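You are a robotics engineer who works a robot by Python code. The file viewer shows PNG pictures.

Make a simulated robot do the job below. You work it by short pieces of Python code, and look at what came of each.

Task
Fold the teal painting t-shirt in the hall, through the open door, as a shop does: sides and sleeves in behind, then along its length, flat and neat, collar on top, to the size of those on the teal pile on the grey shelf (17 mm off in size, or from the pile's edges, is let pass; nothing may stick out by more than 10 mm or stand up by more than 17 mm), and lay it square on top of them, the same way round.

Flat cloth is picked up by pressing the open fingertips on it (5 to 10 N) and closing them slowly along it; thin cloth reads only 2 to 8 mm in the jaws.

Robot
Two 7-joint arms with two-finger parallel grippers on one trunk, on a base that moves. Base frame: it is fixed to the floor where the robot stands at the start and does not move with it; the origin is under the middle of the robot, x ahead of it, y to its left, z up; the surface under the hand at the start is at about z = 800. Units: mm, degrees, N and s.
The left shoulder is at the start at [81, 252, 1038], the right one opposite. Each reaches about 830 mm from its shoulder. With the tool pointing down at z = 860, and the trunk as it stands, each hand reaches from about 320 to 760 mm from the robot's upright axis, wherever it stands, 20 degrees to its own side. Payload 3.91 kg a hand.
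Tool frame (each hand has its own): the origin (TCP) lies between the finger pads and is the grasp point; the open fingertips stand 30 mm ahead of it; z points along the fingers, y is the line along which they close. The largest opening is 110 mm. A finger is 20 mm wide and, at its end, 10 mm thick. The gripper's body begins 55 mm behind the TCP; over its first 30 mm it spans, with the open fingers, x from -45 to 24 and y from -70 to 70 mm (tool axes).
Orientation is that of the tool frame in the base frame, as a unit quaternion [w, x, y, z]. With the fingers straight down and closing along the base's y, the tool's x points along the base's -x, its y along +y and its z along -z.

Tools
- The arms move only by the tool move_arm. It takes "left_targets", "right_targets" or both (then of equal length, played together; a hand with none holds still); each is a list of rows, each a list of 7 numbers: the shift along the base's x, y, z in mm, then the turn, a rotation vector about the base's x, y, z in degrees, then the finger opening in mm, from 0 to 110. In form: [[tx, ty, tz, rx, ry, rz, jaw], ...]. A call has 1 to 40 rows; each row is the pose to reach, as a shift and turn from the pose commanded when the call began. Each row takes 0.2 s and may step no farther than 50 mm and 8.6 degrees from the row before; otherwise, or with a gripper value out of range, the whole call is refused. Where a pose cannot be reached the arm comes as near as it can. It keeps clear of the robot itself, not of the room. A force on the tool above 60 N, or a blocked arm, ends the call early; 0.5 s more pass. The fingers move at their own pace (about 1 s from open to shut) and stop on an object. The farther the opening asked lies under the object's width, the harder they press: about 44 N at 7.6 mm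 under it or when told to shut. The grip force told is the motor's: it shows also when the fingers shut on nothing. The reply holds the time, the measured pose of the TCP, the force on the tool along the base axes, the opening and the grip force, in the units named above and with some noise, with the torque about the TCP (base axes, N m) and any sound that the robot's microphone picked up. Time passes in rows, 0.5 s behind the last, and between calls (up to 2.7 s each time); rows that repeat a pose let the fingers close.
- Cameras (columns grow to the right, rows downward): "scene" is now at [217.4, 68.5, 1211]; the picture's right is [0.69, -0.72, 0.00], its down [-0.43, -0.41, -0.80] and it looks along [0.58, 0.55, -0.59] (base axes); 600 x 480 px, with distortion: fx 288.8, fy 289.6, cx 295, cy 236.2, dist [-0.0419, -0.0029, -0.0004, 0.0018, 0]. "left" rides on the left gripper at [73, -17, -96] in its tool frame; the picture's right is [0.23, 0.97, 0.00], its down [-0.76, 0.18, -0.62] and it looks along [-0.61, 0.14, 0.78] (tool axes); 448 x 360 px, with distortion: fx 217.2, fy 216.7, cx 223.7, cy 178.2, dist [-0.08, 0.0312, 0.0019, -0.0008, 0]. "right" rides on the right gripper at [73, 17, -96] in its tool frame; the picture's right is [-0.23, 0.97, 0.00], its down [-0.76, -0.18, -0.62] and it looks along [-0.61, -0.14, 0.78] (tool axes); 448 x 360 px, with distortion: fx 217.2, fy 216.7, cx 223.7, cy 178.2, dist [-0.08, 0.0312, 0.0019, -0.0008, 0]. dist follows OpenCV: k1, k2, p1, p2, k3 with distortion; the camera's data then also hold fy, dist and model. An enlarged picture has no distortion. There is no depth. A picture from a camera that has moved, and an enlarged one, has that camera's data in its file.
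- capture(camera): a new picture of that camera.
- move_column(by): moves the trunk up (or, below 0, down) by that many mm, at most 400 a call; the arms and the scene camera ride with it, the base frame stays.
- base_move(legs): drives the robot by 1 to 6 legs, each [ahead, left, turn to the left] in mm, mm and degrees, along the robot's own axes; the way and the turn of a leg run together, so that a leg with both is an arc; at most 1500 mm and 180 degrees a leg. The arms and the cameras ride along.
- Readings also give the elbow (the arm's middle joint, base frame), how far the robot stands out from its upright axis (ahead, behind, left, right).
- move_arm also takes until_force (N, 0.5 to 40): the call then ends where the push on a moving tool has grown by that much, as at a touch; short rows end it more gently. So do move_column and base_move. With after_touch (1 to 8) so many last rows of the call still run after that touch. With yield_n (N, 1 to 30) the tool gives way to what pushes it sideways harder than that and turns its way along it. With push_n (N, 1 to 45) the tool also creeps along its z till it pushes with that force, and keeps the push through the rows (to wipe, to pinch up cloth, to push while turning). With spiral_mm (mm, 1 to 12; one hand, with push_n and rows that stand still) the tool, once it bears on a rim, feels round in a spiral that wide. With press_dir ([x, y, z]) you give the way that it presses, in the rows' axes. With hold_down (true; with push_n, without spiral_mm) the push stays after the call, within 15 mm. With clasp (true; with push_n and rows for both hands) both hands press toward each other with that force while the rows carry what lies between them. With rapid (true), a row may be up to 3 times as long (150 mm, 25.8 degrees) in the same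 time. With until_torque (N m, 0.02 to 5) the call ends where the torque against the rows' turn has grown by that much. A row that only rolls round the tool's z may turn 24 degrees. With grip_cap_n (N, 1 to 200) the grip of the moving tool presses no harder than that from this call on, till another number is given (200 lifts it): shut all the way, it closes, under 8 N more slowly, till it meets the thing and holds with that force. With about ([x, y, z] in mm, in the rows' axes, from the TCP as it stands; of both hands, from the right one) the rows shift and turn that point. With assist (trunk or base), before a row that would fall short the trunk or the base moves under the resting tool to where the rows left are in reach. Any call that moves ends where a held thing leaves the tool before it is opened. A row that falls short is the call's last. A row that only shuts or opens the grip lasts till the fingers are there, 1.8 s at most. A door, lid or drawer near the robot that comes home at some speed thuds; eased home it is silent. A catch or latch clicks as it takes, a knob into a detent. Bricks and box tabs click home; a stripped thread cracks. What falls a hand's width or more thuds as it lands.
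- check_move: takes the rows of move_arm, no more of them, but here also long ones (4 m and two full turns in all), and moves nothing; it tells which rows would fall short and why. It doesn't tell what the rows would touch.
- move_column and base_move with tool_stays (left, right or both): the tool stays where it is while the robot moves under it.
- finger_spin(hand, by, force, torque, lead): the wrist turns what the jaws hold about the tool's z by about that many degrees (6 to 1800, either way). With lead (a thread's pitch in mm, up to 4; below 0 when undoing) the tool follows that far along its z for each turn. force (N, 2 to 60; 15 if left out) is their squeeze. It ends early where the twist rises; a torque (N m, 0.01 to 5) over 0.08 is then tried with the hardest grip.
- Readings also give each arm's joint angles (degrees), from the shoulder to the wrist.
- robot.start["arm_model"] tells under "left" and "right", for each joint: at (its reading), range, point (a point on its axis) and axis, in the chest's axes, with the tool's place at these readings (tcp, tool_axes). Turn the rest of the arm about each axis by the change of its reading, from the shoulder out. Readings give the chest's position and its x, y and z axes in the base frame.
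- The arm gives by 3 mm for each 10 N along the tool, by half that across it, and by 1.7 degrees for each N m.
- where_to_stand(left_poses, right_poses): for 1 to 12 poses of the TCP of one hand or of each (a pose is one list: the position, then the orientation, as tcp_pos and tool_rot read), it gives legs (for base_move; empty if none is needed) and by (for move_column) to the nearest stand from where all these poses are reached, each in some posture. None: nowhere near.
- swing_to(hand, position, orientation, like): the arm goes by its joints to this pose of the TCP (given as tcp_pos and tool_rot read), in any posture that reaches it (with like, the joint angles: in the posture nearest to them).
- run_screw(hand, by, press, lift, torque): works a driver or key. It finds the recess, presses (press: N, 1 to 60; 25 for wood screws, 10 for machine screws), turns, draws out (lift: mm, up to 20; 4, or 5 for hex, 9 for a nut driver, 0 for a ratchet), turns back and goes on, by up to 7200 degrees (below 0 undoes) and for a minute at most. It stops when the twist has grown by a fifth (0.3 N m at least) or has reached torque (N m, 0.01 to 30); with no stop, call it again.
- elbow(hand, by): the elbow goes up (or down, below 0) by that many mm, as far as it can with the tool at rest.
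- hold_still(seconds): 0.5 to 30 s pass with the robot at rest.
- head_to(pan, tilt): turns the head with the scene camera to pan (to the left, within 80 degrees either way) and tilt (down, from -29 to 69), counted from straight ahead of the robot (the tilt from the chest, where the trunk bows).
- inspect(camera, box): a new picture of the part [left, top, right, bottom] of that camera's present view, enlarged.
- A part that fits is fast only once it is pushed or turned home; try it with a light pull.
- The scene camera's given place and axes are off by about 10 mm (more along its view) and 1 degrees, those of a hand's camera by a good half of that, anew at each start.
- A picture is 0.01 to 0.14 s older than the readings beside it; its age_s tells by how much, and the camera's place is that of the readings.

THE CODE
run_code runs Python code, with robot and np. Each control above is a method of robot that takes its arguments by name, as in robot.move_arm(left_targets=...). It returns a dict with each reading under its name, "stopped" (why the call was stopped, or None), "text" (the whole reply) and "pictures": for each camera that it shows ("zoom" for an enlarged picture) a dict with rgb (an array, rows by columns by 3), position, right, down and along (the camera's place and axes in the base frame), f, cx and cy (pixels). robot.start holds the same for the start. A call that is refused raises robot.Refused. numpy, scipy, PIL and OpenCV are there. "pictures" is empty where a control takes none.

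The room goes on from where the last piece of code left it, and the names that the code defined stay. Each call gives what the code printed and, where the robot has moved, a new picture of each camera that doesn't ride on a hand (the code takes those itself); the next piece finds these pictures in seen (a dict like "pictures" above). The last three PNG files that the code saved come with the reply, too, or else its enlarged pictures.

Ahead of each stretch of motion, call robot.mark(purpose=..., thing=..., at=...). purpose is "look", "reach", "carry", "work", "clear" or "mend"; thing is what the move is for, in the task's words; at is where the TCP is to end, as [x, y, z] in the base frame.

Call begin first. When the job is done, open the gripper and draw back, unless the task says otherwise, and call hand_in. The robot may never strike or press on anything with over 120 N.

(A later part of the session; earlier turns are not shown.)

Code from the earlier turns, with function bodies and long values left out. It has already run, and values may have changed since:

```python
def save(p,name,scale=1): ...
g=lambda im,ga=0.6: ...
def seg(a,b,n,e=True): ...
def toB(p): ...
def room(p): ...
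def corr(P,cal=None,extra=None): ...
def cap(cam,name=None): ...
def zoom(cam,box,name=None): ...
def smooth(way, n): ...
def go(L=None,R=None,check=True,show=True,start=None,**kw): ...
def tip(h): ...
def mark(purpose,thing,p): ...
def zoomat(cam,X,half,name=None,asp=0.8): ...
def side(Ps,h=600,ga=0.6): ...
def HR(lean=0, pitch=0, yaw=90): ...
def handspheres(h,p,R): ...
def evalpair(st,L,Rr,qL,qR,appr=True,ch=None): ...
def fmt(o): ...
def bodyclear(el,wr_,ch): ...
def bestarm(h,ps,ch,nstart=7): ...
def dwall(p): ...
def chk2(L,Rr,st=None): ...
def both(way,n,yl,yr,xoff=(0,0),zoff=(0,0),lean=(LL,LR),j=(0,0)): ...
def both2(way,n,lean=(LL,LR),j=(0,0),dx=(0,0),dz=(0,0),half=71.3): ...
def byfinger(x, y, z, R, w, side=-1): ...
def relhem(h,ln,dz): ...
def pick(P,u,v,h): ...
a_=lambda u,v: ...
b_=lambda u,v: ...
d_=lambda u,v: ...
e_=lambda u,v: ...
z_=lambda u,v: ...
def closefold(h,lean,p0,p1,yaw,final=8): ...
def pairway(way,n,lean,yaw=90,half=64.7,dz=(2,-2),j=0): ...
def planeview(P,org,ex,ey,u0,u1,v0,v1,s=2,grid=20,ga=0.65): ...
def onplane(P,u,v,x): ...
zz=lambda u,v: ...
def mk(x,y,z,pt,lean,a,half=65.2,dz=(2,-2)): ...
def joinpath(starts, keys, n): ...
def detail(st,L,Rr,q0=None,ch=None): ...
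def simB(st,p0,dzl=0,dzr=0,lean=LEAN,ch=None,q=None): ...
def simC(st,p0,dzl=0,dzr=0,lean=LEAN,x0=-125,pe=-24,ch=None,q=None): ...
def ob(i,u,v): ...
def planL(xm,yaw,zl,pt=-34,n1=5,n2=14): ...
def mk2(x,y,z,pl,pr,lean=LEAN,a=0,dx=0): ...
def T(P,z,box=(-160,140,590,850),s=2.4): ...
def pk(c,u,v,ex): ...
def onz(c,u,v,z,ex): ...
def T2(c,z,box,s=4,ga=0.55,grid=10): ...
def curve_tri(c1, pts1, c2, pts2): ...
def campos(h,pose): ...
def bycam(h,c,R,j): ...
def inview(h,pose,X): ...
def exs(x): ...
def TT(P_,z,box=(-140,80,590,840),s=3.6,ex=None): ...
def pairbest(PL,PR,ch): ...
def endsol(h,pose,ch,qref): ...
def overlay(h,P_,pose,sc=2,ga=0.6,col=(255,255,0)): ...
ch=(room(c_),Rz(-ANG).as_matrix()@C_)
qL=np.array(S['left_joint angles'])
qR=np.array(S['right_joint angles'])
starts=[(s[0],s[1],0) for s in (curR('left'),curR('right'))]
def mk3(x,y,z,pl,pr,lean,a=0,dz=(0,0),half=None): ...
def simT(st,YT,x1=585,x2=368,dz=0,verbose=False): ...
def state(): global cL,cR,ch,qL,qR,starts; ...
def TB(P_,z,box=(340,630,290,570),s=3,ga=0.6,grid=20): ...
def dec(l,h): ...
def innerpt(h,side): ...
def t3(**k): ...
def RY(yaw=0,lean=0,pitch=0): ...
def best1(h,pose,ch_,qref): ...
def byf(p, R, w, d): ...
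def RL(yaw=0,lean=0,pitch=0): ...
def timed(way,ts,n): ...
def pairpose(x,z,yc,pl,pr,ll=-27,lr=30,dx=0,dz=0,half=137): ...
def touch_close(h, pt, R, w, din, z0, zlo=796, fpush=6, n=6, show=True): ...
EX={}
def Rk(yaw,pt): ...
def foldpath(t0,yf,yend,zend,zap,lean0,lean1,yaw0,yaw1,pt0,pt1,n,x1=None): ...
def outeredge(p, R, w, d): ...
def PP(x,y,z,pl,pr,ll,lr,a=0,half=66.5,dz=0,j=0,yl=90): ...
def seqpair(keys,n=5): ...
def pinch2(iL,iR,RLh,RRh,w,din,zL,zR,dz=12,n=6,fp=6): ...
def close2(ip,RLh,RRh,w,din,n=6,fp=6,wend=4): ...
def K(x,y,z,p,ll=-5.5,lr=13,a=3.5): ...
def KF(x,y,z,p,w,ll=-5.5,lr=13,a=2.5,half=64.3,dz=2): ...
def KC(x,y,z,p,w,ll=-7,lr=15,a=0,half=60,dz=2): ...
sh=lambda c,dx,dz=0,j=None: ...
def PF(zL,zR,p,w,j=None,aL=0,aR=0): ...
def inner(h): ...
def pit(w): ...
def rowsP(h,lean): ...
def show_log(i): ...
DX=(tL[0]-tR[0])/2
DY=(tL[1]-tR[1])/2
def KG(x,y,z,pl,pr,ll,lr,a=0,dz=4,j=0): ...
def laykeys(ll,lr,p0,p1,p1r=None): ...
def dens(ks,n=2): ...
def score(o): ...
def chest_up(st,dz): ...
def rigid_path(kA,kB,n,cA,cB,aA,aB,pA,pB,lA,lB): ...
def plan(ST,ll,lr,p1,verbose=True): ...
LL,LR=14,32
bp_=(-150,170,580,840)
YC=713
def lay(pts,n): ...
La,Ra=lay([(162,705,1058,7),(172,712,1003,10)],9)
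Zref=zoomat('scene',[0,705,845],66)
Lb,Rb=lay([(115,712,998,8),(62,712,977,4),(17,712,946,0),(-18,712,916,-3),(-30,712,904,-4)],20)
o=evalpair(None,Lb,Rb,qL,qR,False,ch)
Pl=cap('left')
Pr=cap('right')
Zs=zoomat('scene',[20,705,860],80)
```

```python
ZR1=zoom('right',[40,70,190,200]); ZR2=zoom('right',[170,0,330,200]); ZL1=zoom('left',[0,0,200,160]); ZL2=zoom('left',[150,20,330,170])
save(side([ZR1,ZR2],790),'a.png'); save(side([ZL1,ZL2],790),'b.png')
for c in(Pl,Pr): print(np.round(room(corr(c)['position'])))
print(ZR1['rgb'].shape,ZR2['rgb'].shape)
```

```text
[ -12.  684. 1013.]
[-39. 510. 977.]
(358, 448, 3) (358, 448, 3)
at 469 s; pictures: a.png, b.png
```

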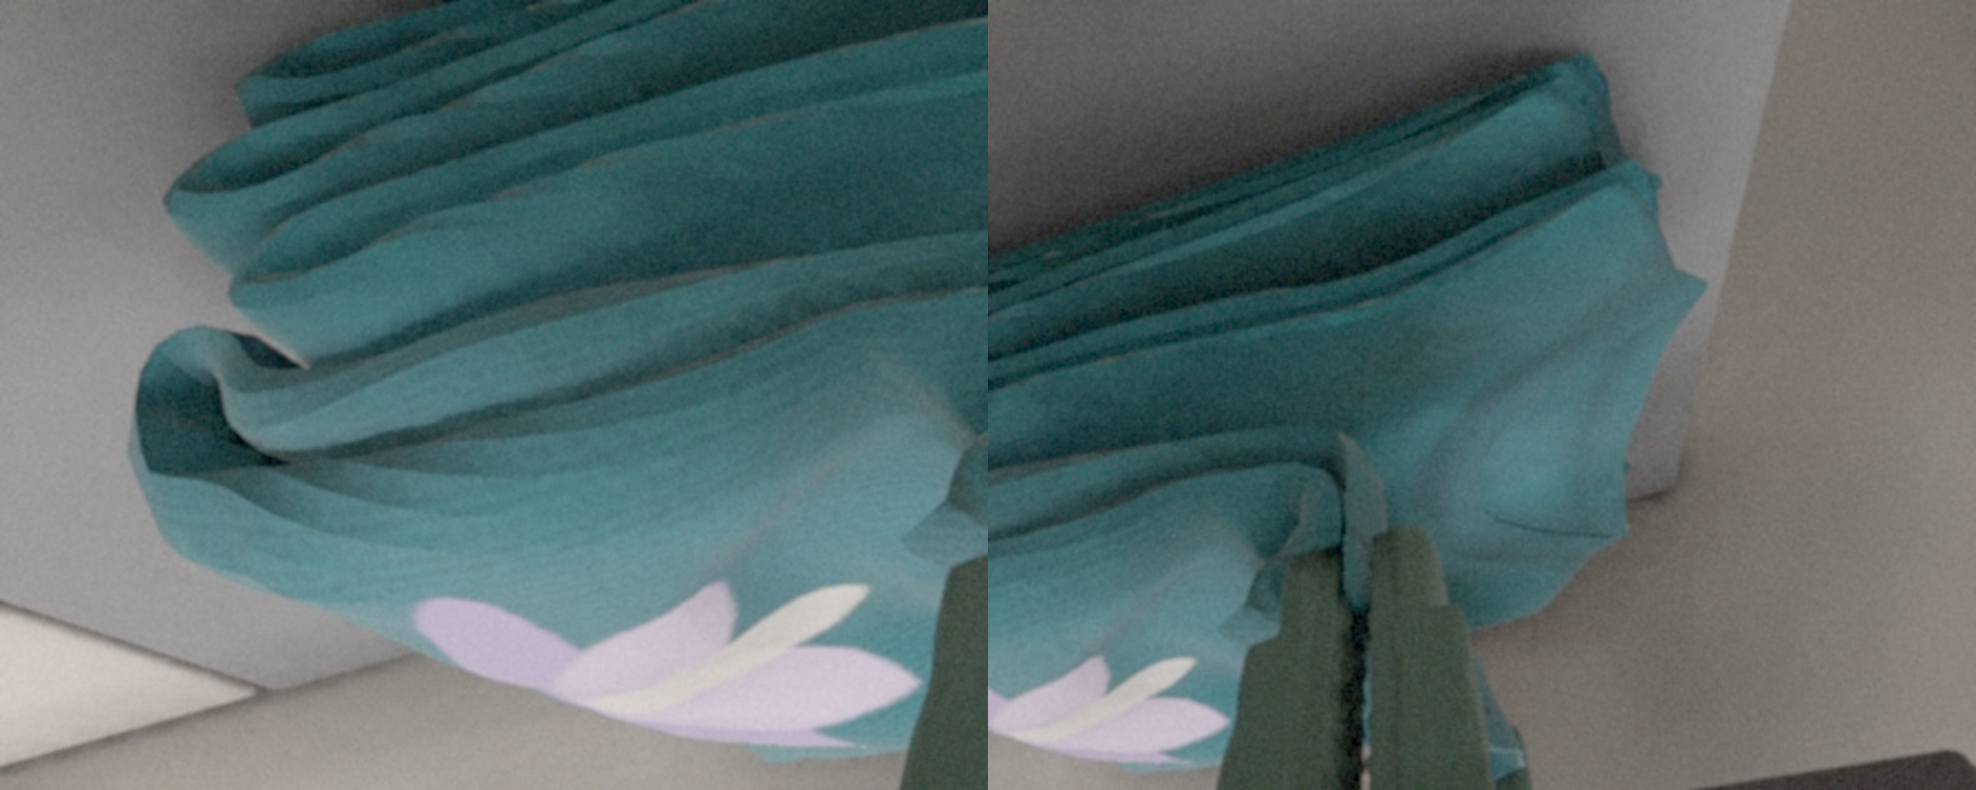

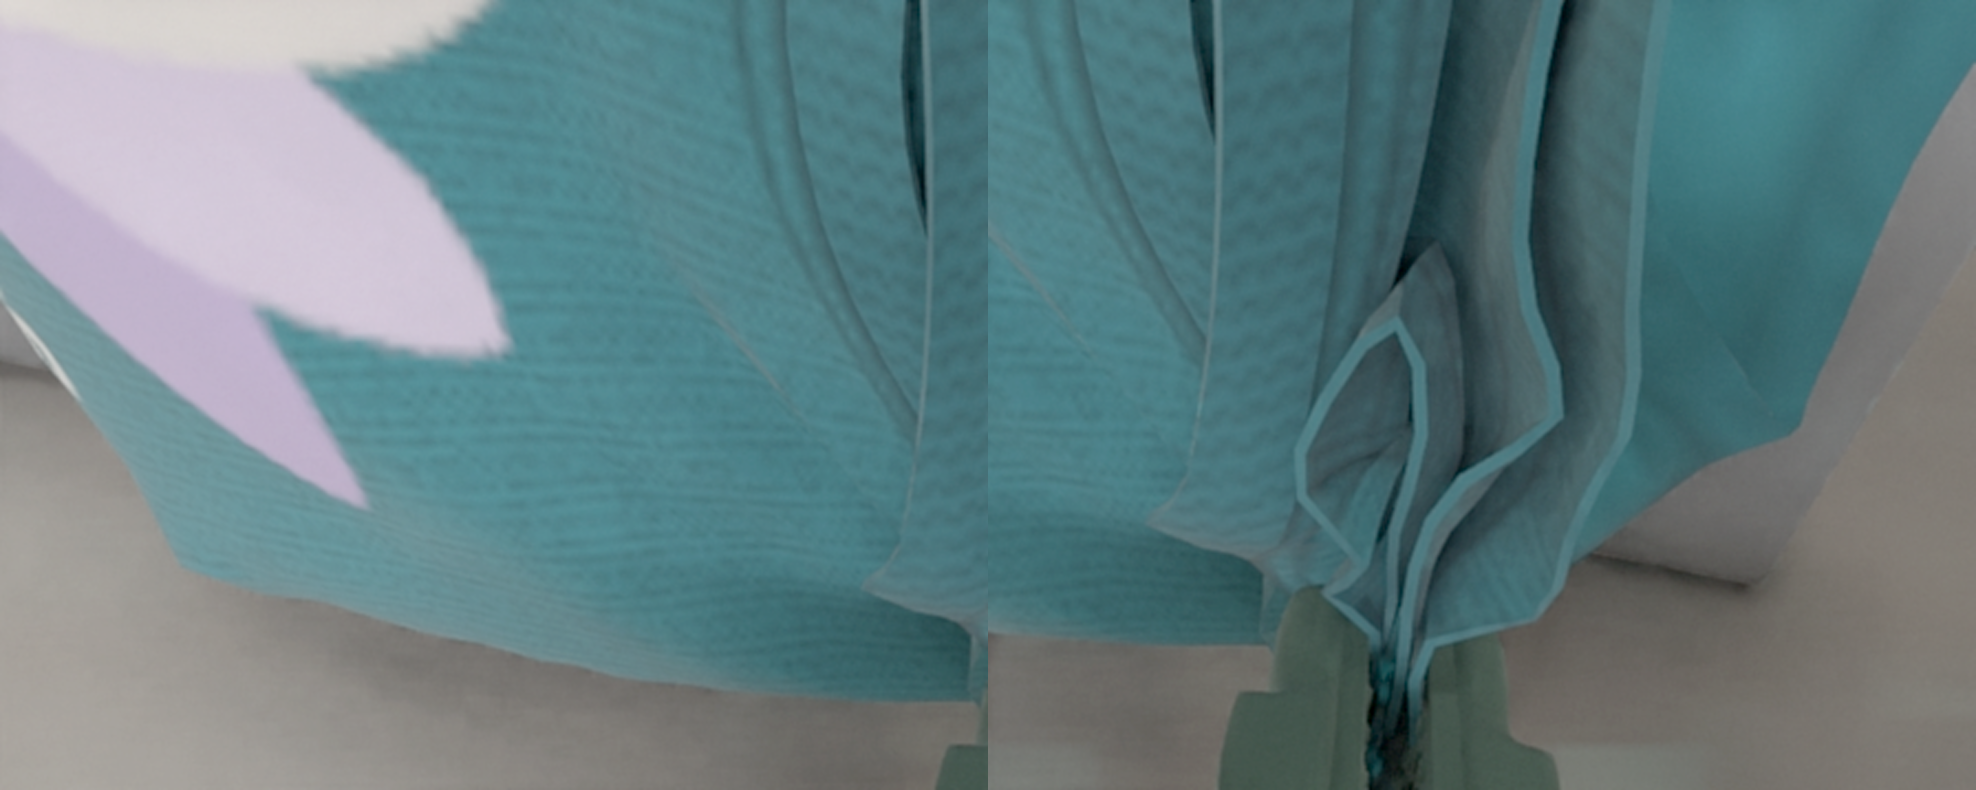

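```python
PZ={'l':(ZL1,790),'r':(ZR1,790),'s':(Zs,862)}
print('far pink',t3(l=(512,348),r=(920,683)))
print('far purple',t3(l=(370,508),r=(865,746),s=(712,236)),t3(r=(865,746),s=(712,236)),t3(l=(370,508),r=(865,746)))
for z in(885,890): print(z,'near purple',onz('r',415,612,z,EX),'near pink',onz('r',724,582,z,EX),'white',onz('r',868,588,z,EX),'far pink',onz('r',920,683,z,EX))
# pile top shirt's near edge and the packet's near edge, as rays of the right camera
for nm,u,v,zs in[('pile fold corner',230,295,(845,850)),('pile edge',600,165,(848,853)),('pile edge',950,78,(848,853)),('pk bottom layer edge',600,285,(860,865)),('pk bottom edge',950,232,(862,870)),('pk top layer edge',600,425,(878,885)),('pk top edge',950,290,(878,885)),('pk fold low',190,327,(840,850)),('pk fold out',130,440,(855,865))]:
    print(nm,[np.round(onz('r',u,v,z,EX),0).tolist() for z in zs])
PZ={'l':(ZL2,790),'r':(ZR2,790),'s':(Zs,862)}
print('pile far collar tip',t3(l=(1800-988,430),r=(1626-988,535)))
print('pile near collar tip',t3(r=(1706-988,283),s=(117,502)))
```

```text
far pink (array([ 45.5, 761.1, 878.6]), array([2.7, 2.7]))
far purple (array([ 68. , 785.1, 881.7]), array([3.8, 1.9, 2.2])) (array([ 66.5, 783.8, 880.7]), array([0.5, 0.5])) (array([ 70.5, 789.2, 880. ]), array([2.5, 2.5]))
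885 near purple [ 86.9 662.9 885. ] near pink [ 45.7 679.5 885. ] white [ 27.8 694.9 885. ] far pink [ 36.9 743.1 885. ]
890 near purple [ 80.1 654.6 890. ] near pink [ 41.1 670.3 890. ] white [ 24.2 684.9 890. ] far pink [ 32.8 730.5 890. ]
pile fold corner [[93.0, 634.0, 845.0], [88.0, 630.0, 850.0]]
pile edge [[33.0, 630.0, 848.0], [30.0, 625.0, 853.0]]
pile edge [[-14.0, 634.0, 848.0], [-15.0, 629.0, 853.0]]
pk bottom layer edge [[38.0, 637.0, 860.0], [35.0, 632.0, 865.0]]
pk bottom edge [[-8.0, 645.0, 862.0], [-10.0, 635.0, 870.0]]
pk top layer edge [[42.0, 642.0, 878.0], [36.0, 633.0, 885.0]]
pk top edge [[-9.0, 636.0, 878.0], [-11.0, 627.0, 885.0]]
pk fold low [[108.0, 642.0, 840.0], [97.0, 633.0, 850.0]]
pk fold out [[119.0, 645.0, 855.0], [106.0, 633.0, 865.0]]
pile far collar tip (array([-104.5,  772.5,  843.1]), array([0.3, 0.3]))
pile near collar tip (array([-111.8,  666. ,  842.5]), array([0.9, 0.9]))
at 469 s; pictures: none, as the robot has not moved
```

```python
PZ={'l':(ZL2,790),'r':(ZR2,790),'s':(Zref,1200)}
print('shelf back corner l',onz('l',1750-988,585,797,EX),'r',onz('r',1672-988,490,797,EX))
save(g(Zref['rgb']),'a.png',1200/Zref['rgb'].shape[0])
save(np.hstack([TB(Z,797,box=(-170,0,740,860),s=4) for Z in(Zref,ZL2,ZR2)]),'c.png')
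```

```text
shelf back corner l [-139.2  838.8  797. ] r [-144.4  833.5  797. ]
at 469 s; pictures: a.png, c.png
```

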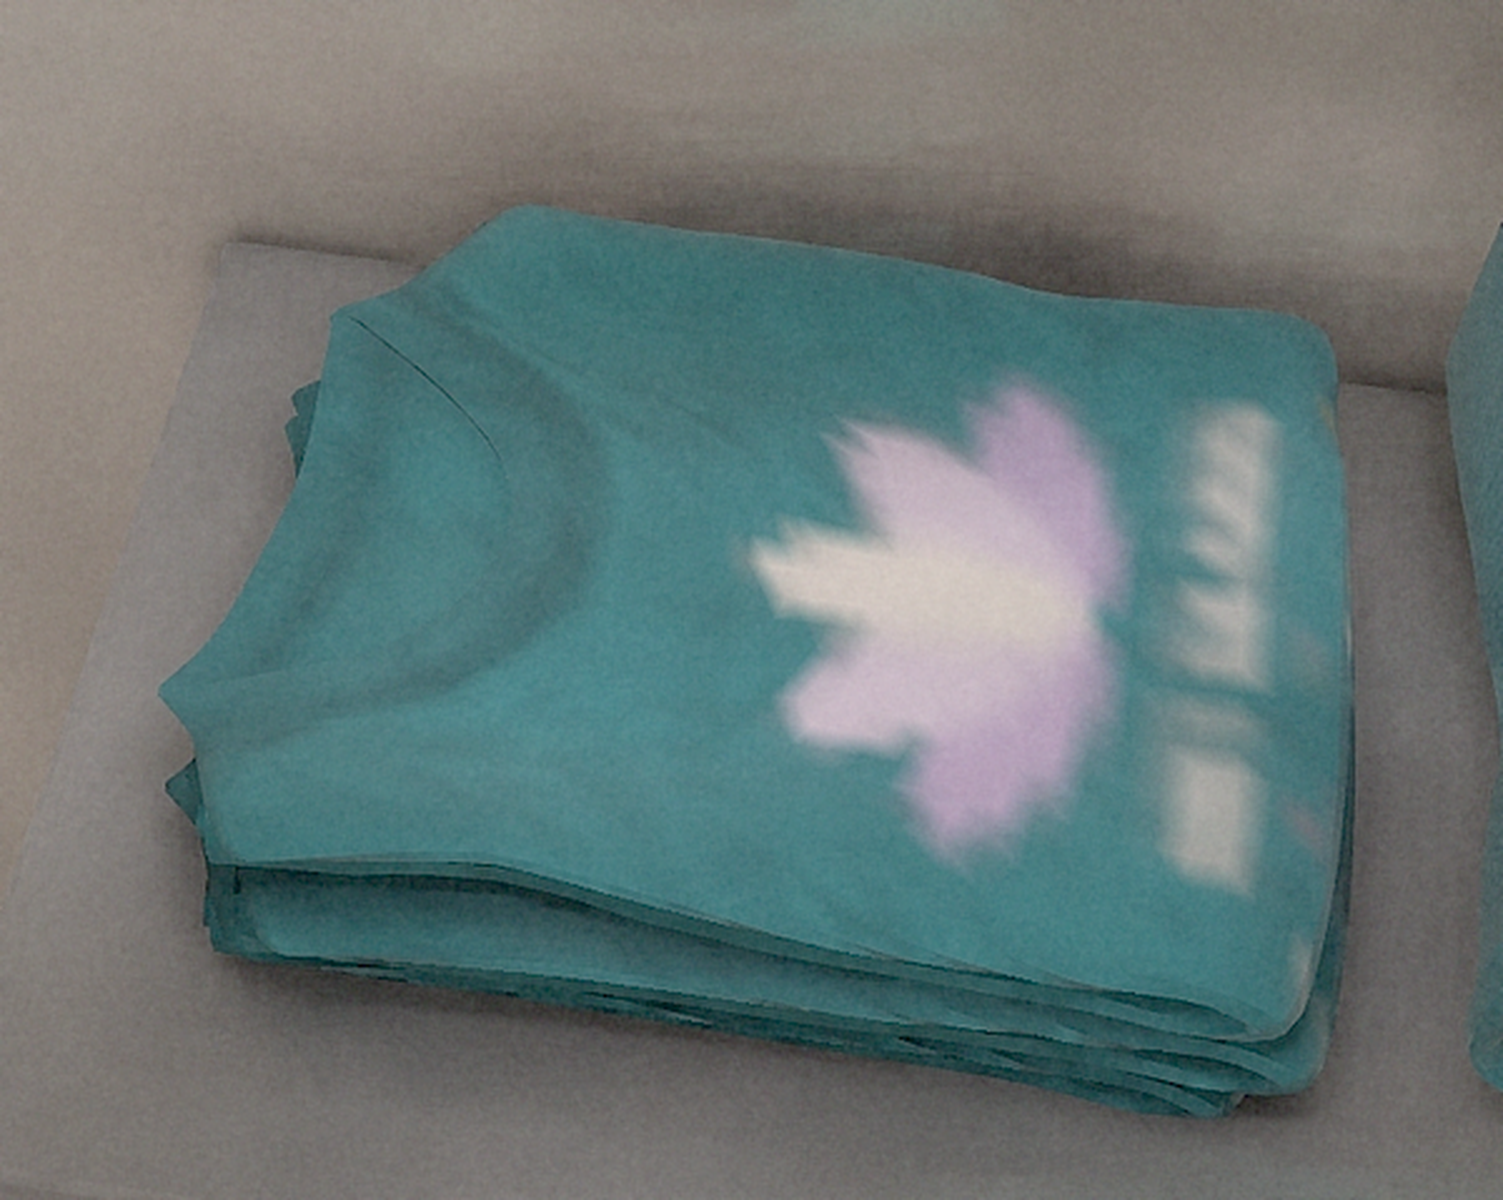

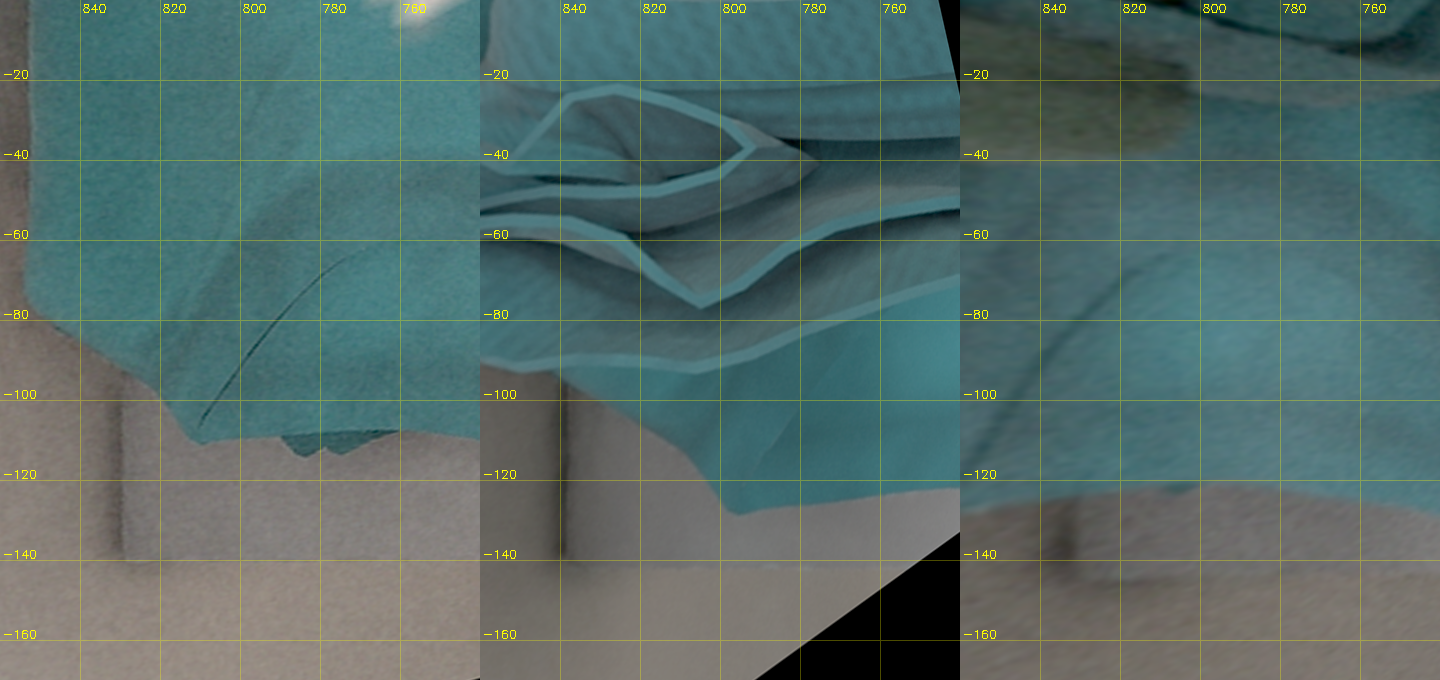

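```python
EX={'l':np.r_[toB([-1,-3.5,-6])-toB([0,0,0]),0,0,0],'r':np.r_[toB([3,-1,0])-toB([0,0,0]),0,0,0]}
PZ={'l':(ZL2,790),'r':(ZR2,790),'s':(Zref,1200)}
print('shelf corner',onz('l',1750-988,585,797,EX),onz('r',1672-988,490,797,EX),onz('s',226,243,797,EX))
print('pile far collar tip',t3(l=(1800-988,430),r=(1626-988,535),s=(332,315)),t3(l=(1800-988,430),r=(1626-988,535)))
print('pile near collar tip',t3(r=(1706-988,283),s=(159,692)))
print('pile near shoulder',t3(r=(1632-988,162),s=(212,862)))
print('bottom near shoulder',t3(r=(1590-988,56),s=(213,948)))
PZ={'l':(ZL1,790),'r':(ZR1,790),'s':(Zref,1200)}
print('top fold corner',t3(r=(230,295),s=(1280,1036)),'2nd',t3(r=(165,205),s=(1310,1085)),'3rd',t3(r=(235,88),s=(1222,1113)))
PZ={'l':(ZL1,790),'r':(ZR1,790),'s':(Zs,862)}
print('far pink',t3(l=(512,348),r=(920,683)))
print('far purple',t3(l=(370,508),r=(865,746),s=(712,236)))
for z in(875,880,885,890): print(z,'far edge l',[np.round(onz('l',u,v,z,EX)[:2]).tolist() for u,v in((185,567),(450,638),(700,688),(950,702))],'s',[np.round(onz('s',u,v,z,EX)[:2]).tolist() for u,v in((830,213),(700,183),(570,168))],'r',[np.round(onz('r',u,v,z,EX)[:2]).tolist() for u,v in((775,760),(890,748))])
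```

```text
shelf corner [-136.6  831.   797. ] [-141.4  832.5  797. ] [-140.3  828.4  797. ]
pile far collar tip (array([-98.9, 763.2, 847.7]), array([0.4, 0.8, 1.1])) (array([-99.7, 763.6, 847.2]), array([0., 0.]))
pile near collar tip (array([-110.3,  666.3,  840.9]), array([0.1, 0.1]))
pile near shoulder (array([-91.5, 632.9, 836.9]), array([0.2, 0.2]))
bottom near shoulder (array([-96.1, 640.6, 794.7]), array([0.6, 0.6]))
top fold corner (array([103. , 636.1, 836.8]), array([4., 4.])) 2nd (array([111.9, 635.2, 819.8]), array([1.8, 1.8])) 3rd (array([ 98.8, 634.6, 804. ]), array([0.5, 0.5]))
far pink (array([ 43.6, 752.8, 880.8]), array([0.2, 0.2]))
far purple (array([ 67.2, 779.9, 882.6]), array([0.6, 0.7, 1.2]))
875 far edge l [[103.0, 803.0], [67.0, 809.0], [28.0, 811.0], [-15.0, 805.0]] s [[106.0, 808.0], [62.0, 815.0], [17.0, 814.0]] r [[97.0, 793.0], [71.0, 806.0]]
880 far edge l [[98.0, 798.0], [64.0, 804.0], [26.0, 806.0], [-15.0, 800.0]] s [[105.0, 802.0], [61.0, 809.0], [17.0, 809.0]] r [[90.0, 779.0], [66.0, 792.0]]
885 far edge l [[94.0, 793.0], [61.0, 799.0], [25.0, 801.0], [-15.0, 795.0]] s [[105.0, 797.0], [61.0, 804.0], [17.0, 803.0]] r [[84.0, 765.0], [61.0, 777.0]]
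890 far edge l [[90.0, 789.0], [58.0, 794.0], [23.0, 796.0], [-15.0, 791.0]] s [[104.0, 792.0], [61.0, 798.0], [17.0, 798.0]] r [[77.0, 752.0], [56.0, 763.0]]
at 469 s; pictures: none, as the robot has not moved
```

```python
state()
LL,LR=8,26
k=KG(-54,706,886,-4,-4,LL,LR)
km=KG(-44,708,897,-4,-4,11,29)
Lc=smooth([starts[0],km[0],k[0]],8); Rc_=smooth([starts[1],km[1],k[1]],8)
o=evalpair(None,Lc,Rc_,qL,qR,False,ch); print(fmt(o))
mark('carry','teal t-shirt onto the teal pile',k[1][0])
r=go(L=Lc,R=Rc_)
print(tip('left'),tip('right'))
Pl=cap('left'); Pr=cap('right'); Zs=zoomat('scene',[20,705,860],80)
ZR1=zoom('right',[30,50,190,200]); ZR2=zoom('right',[160,20,330,200]); ZL1=zoom('left',[0,0,200,170]); ZL2=zoom('left',[150,20,330,170])
save(side([ZR1,ZR2],790),'a.png'); save(side([ZL1,ZL2],790),'b.png'); save(g(Zs['rgb']),'c.png',1.8)
```

```text
l err 0 jm 33 wall 23 furn 185 body 222 | r err 0 jm 12 wall 181 furn 173 body 163 | pair 11
  left err 0.0 wall 23 furn 185 jm 33 q [107.  28. -93.  72.  78. -82.  57.] elbow [-277.  548. 1145.]
  right err 0.1 wall 226 furn 173 jm 12 q [ 92. -11. -84.  78.  44. -85.  76.] elbow [ 253.  436. 1067.]
t 471.1 stopped: None
  left [-141.3, 759.6, 920.4] [-0.02, 0.743, -0.665, -0.076] F [0.7, -0.4, 1.0] w 5.6 g 17.4 elb [-336.0, 513.2, 1144.1] q [107.0, 27.8, -92.5, 71.8, 77.9, -82.4, 56.6]
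  right [-118.7, 614.4, 913.2] [-0.125, 0.72, -0.655, -0.192] F [0.8, -1.1, -0.8] w 4.5 g 16.8 elb [202.2, 462.1, 1066.2] q [92.0, -10.7, -83.7, 78.2, 43.6, -84.9, 76.3]
  base [13.7, 121.5, 84.9] out [660.0, 280.0, 450.0, 320.0] chest [15.2, 156.2, 1183.9] head [21.9, 50.0]
  >> left joints allow a turn about the tool's z of: [230.0, -120.0]
  >> right joints allow a turn about the tool's z of: [110.0, -240.0]
[-56.5 774.9 890.8] [-50.3 637.1 886.3]
at 472 s; pictures: scene, a.png, b.png, c.png
```

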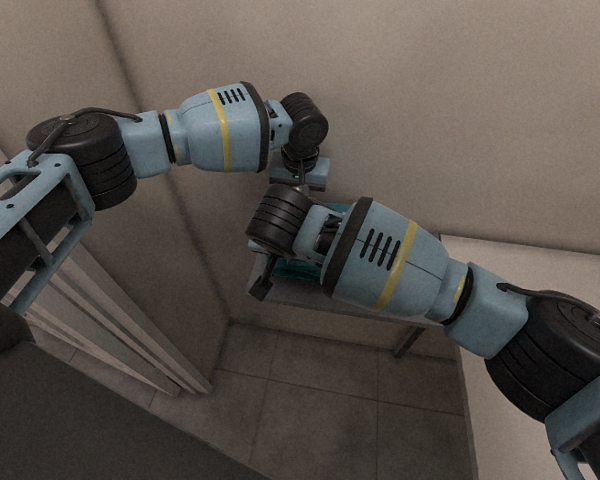

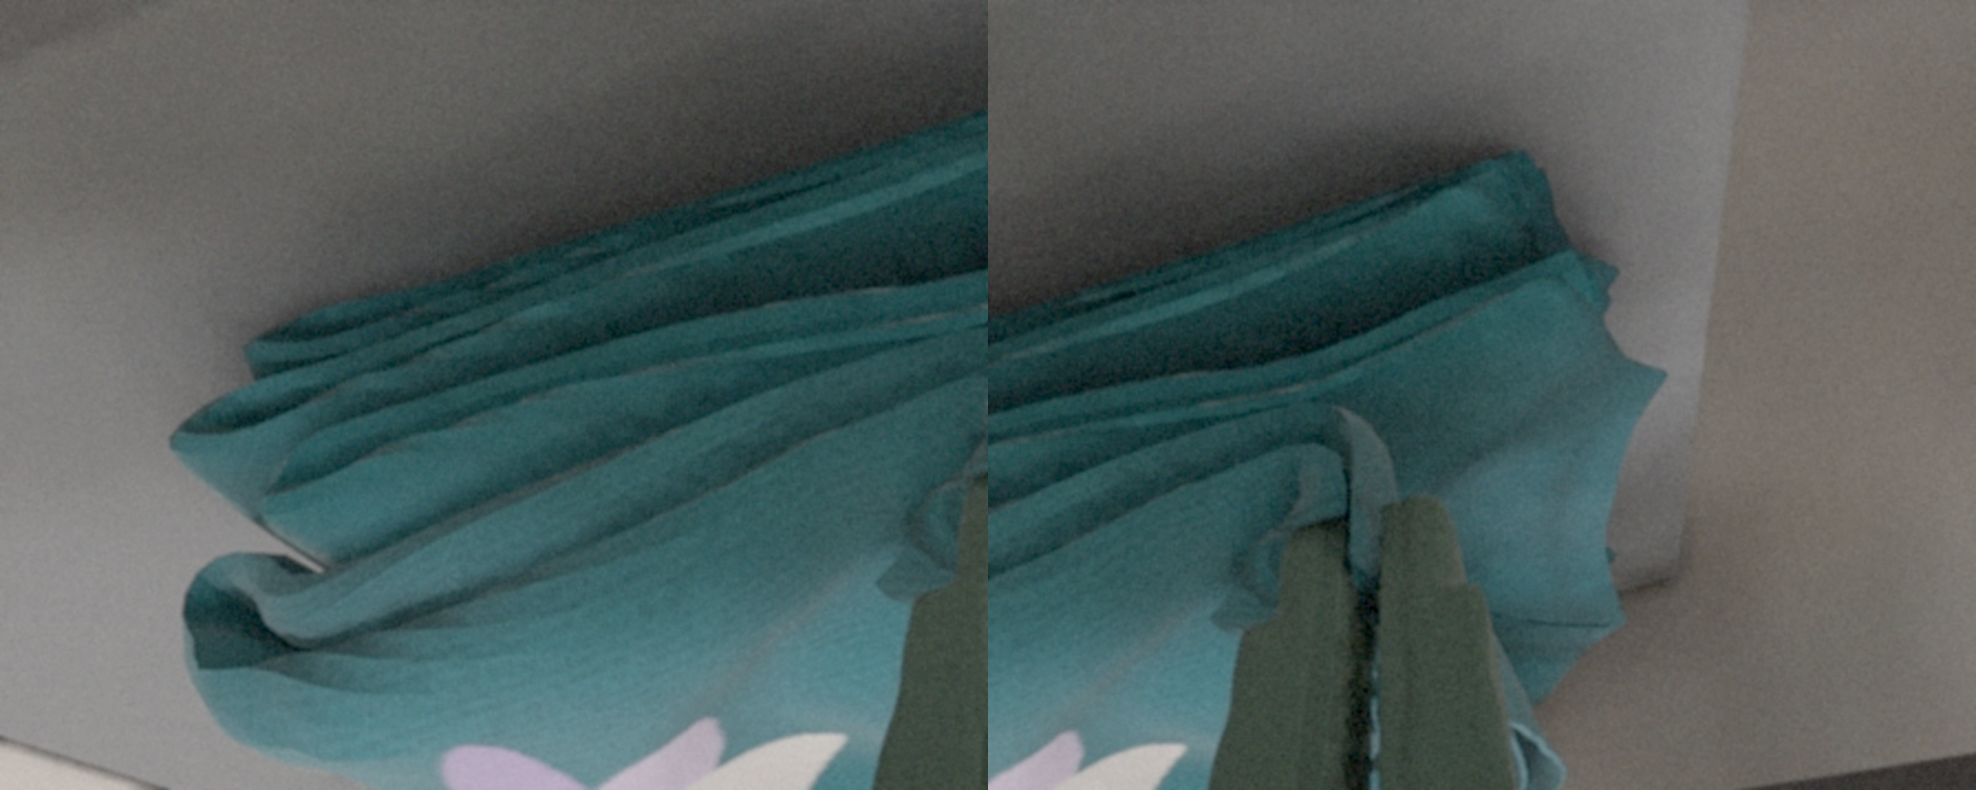

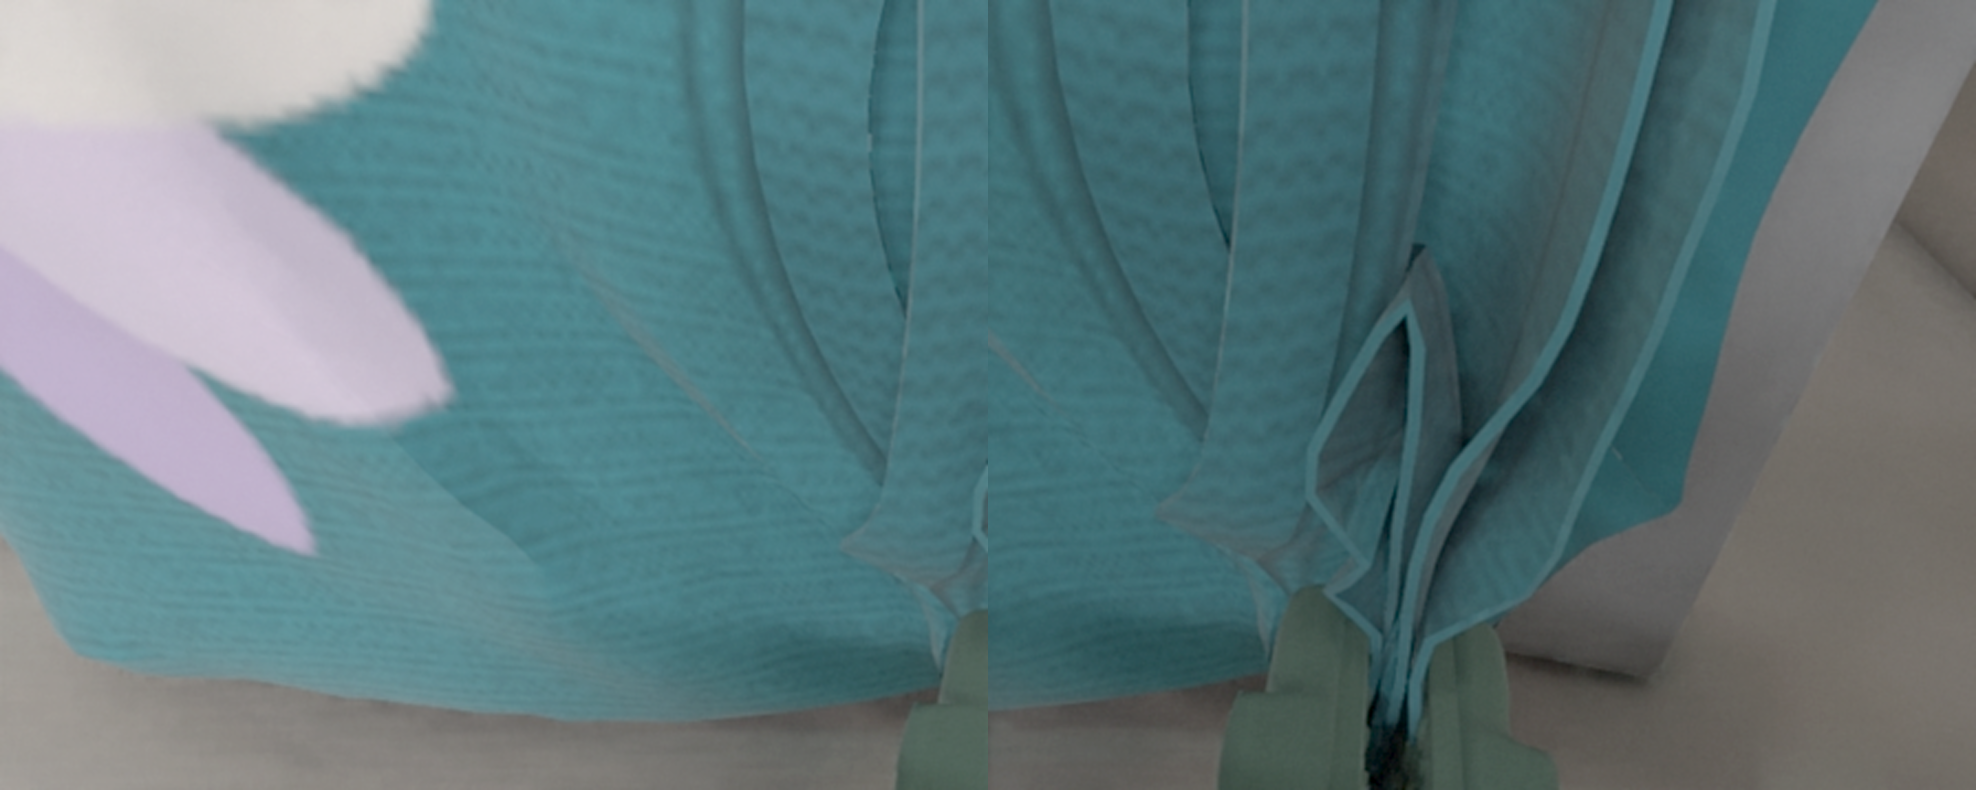

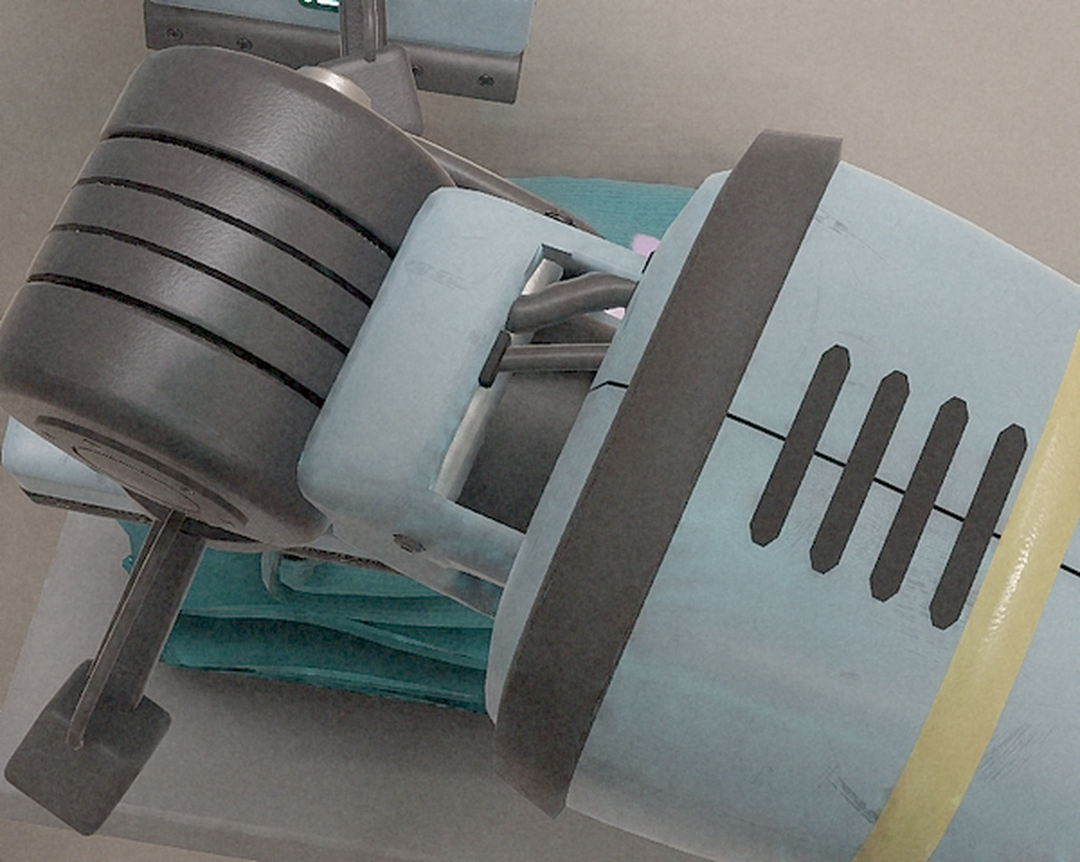

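```python
def ony(c,u,v,y,ex=None):
    a=onz(c,u,v,800,ex or EX); b=onz(c,u,v,900,ex or EX); t=(y-a[1])/(b[1]-a[1]); return np.round(a+t*(b-a),1)
PZ={'l':(ZL1,790),'r':(ZR1,790),'s':(Zs,862)}
print('3rd',ony('r',245,350,634.6),'2nd',ony('r',170,442,635.2),'top',ony('r',262,515,636),ony('r',262,515,640))
for y in(636,645,655): print(y,'pk out',ony('r',183,610,y),'low',ony('r',240,553,y),'top',ony('r',200,668,y))
for nm,u,v,z in[('near purple',442,765,884),('near pink',712,718,883),('white',847,736,880)]: print(nm,onz('r',u,v,z,EX))
for nm,u,v,z in[('far purple',316,553,882.6),('far pink',455,395,881),('far fold corner',78,655,878),('edge',350,697,878),('edge',600,720,878),('edge',900,690,878)]: print(nm,onz('l',u,v,z,EX))
for nm,u,v,z in[('pile edge',600,377,848),('pk bottom',600,455,853),('pk bottom',800,370,858),('pk bottom',330,570,852)]: print(nm,onz('r',u,v,z,EX))
PZ={'l':(ZL2,790),'r':(ZR2,790),'s':(Zs,862)}
print('pile far collar tip',t3(l=(1680-988,508),r=(1623-988,622)))
print('pile near collar tip',onz('r',1666-988,373,841,EX),'near sh',onz('r',1570-988,252,837,EX),'bottom sh',onz('r',1523-988,150,795,EX))
print('shelf corner',onz('l',1648-988,678,797,EX),onz('r',1675-988,575,797,EX))
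print('pk near corner at grip',ony('r',1338-988,407,622),ony('r',1338-988,407,618))
```

```text
3rd [ 97.7 634.6 803.9] 2nd [110.6 635.2 820.7] top [ 88.7 636.  843.3] [ 93.4 640.  839.2]
636 pk out [100.8 636.  858.6] low [ 91.7 636.  850.2] top [ 95.  636.  871.1]
645 pk out [112.3 645.  850.4] low [102.5 645.  841.3] top [106.1 645.  863.8]
655 pk out [125.1 655.  841.3] low [114.6 655.  831.6] top [118.4 655.  855.7]
near purple [ 73. 663. 884.]
near pink [ 27.7 673.  883. ]
white [ 13.2 699.7 880. ]
far purple [ 42.  773.8 882.6]
far pink [ 20.4 748.3 881. ]
far fold corner [ 85.1 803.7 878. ]
edge [ 48.  804.1 878. ]
edge [ 10.1 801.  878. ]
edge [-37.1 784.6 878. ]
pile edge [ 18.2 624.4 848. ]
pk bottom [ 24.9 634.7 853. ]
pk bottom [-13.5 624.5 858. ]
pk bottom [ 81.7 643.8 852. ]
pile far collar tip (array([-104.5,  762.5,  845. ]), array([0., 0.]))
pile near collar tip [-111.6  664.4  841. ] near sh [-93.1 631.  837. ] bottom sh [-94.2 639.6 795. ]
shelf corner [-137.   830.1  797. ] [-140.9  829.3  797. ]
pk near corner at grip [-47.4 622.  865.5] [-47.8 618.  869.3]
at 472 s; pictures: none, as the robot has not moved
```

```python
state()
dout=np.array([1.,0,0])
def KO(x,y,z,p,w,ll=8,lr=26,dz=5):
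    # pose by the inner bottom edge of the +x finger
    c=np.array([x,y,z],float); u=np.array([DX,DY,0])
    return byf(c+u+[0,0,dz],HR(ll,p),w,dout),byf(c-u,HR(lr,p),w,dout)
kA=KG(-56,710,876,-5,-5,8,26,dz=5)
kB=KO(-54,710,876,-8,30)
kC=KO(-84,710,879,-14,30)
kD=KO(-80,708,930,-12,30)
LA=seg(starts[0],kA[0],4)+seg(kA[0],kB[0],3,False)+seg(kB[0],kC[0],4,False)+seg(kC[0],kD[0],5)
RA=seg(starts[1],kA[1],4)+seg(kA[1],kB[1],3,False)+seg(kB[1],kC[1],4,False)+seg(kC[1],kD[1],5)
print(fmt(evalpair(None,LA,RA,qL,qR,False,ch))); print(chk2(LA,RA)); detail(None,LA[::2],RA[::2],ch=ch)
```

```text
l err 0 jm 24 wall 19 furn 176 body 225 | r err 0 jm 9 wall 181 furn 164 body 157 | pair 14
every row is in reach
0 [-57. 776. 889.] pair 15 cam body wall 22 wr qL [107.  28. -93.  71.  78. -82.  56.] qR [ 92. -11. -84.  78.  43. -85.  76.]
1 [-59. 778. 883.] pair 14 cam body wall 20 wr qL [106.  27. -93.  70.  77. -82.  56.] qR [ 91. -11. -84.  77.  43. -83.  76.]
2 [-64. 779. 882.] pair 14 cam body wall 19 wr qL [107.  27. -94.  70.  77. -83.  56.] qR [ 91. -11. -84.  76.  43. -82.  76.]
3 [-72. 779. 883.] pair 14 cam body wall 19 wr qL [107.  27. -94.  70.  76. -84.  56.] qR [ 90. -11. -83.  76.  43. -81.  76.]
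4 [-87. 779. 885.] pair 14 cam body wall 19 wr qL [108.  28. -96.  71.  76. -86.  55.] qR [ 90. -12. -82.  75.  43. -79.  77.]
5 [-102.  779.  888.] pair 14 cam body wall 19 wr qL [108.  28. -97.  71.  75. -87.  55.] qR [ 89. -13. -81.  74.  42. -76.  78.]
6 [-100.  778.  906.] pair 14 cam body wall 20 wr qL [110.  29. -96.  72.  76. -89.  55.] qR [ 91. -13. -80.  75.  44. -79.  77.]
7 [-98. 777. 931.] pair 14 cam body wall 21 wr qL [112.  30. -95.  73.  77. -90.  55.] qR [ 93. -14. -79.  76.  45. -82.  77.]
at 473 s; pictures: scene
```

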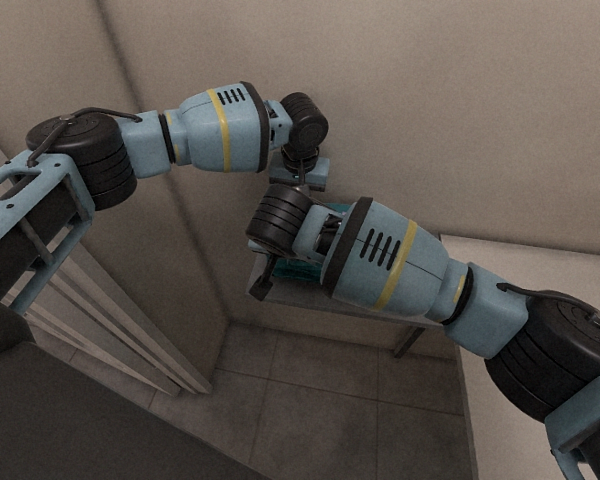

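```python
mark('carry','teal t-shirt onto the teal pile',kB[1][0])
r=go(L=LA[:7],R=RA[:7])
print(tip('left'),tip('right'))
Pl=cap('left'); Pr=cap('right')
ZR2=zoom('right',[140,60,320,204]); ZL2=zoom('left',[140,20,340,180])
save(side([ZL2,ZR2],790),'a.png'); save(side([Pl,Pr],790),'b.png')
```

```text
left err 0.0 wall 19 furn 176 jm 31 q [107.  27. -94.  70.  76. -84.  56.] elbow [-273.  548. 1144.]
  right err 0.0 wall 222 furn 164 jm 12 q [ 90. -11. -83.  76.  43. -81.  76.] elbow [ 249.  432. 1058.]
t 475.2 stopped: None
  left [-156.1, 761.9, 912.6] [0.005, 0.739, -0.666, -0.098] F [0.1, -0.4, 0.6] w 30.1 g 0.2 elb [-333.9, 512.9, 1142.9] q [106.8, 27.3, -93.9, 70.2, 76.2, -84.0, 55.4]
  right [-133.3, 616.5, 904.1] [-0.099, 0.715, -0.659, -0.21] F [0.8, -2.0, -0.3] w 30.4 g 0.1 elb [197.0, 457.1, 1057.1] q [90.1, -11.6, -82.8, 75.9, 42.8, -81.0, 76.0]
  base [13.7, 121.5, 84.9] out [660.0, 280.0, 450.0, 320.0] chest [14.9, 156.1, 1183.9] head [21.9, 50.0]
  >> left joints allow a turn about the tool's z of: [220.0, -120.0]
  >> right joints allow a turn about the tool's z of: [110.0, -220.0]
[-72.9 778.9 883.2] [-66.3 640.7 877.3]
at 476 s; pictures: scene, a.png, b.png
```

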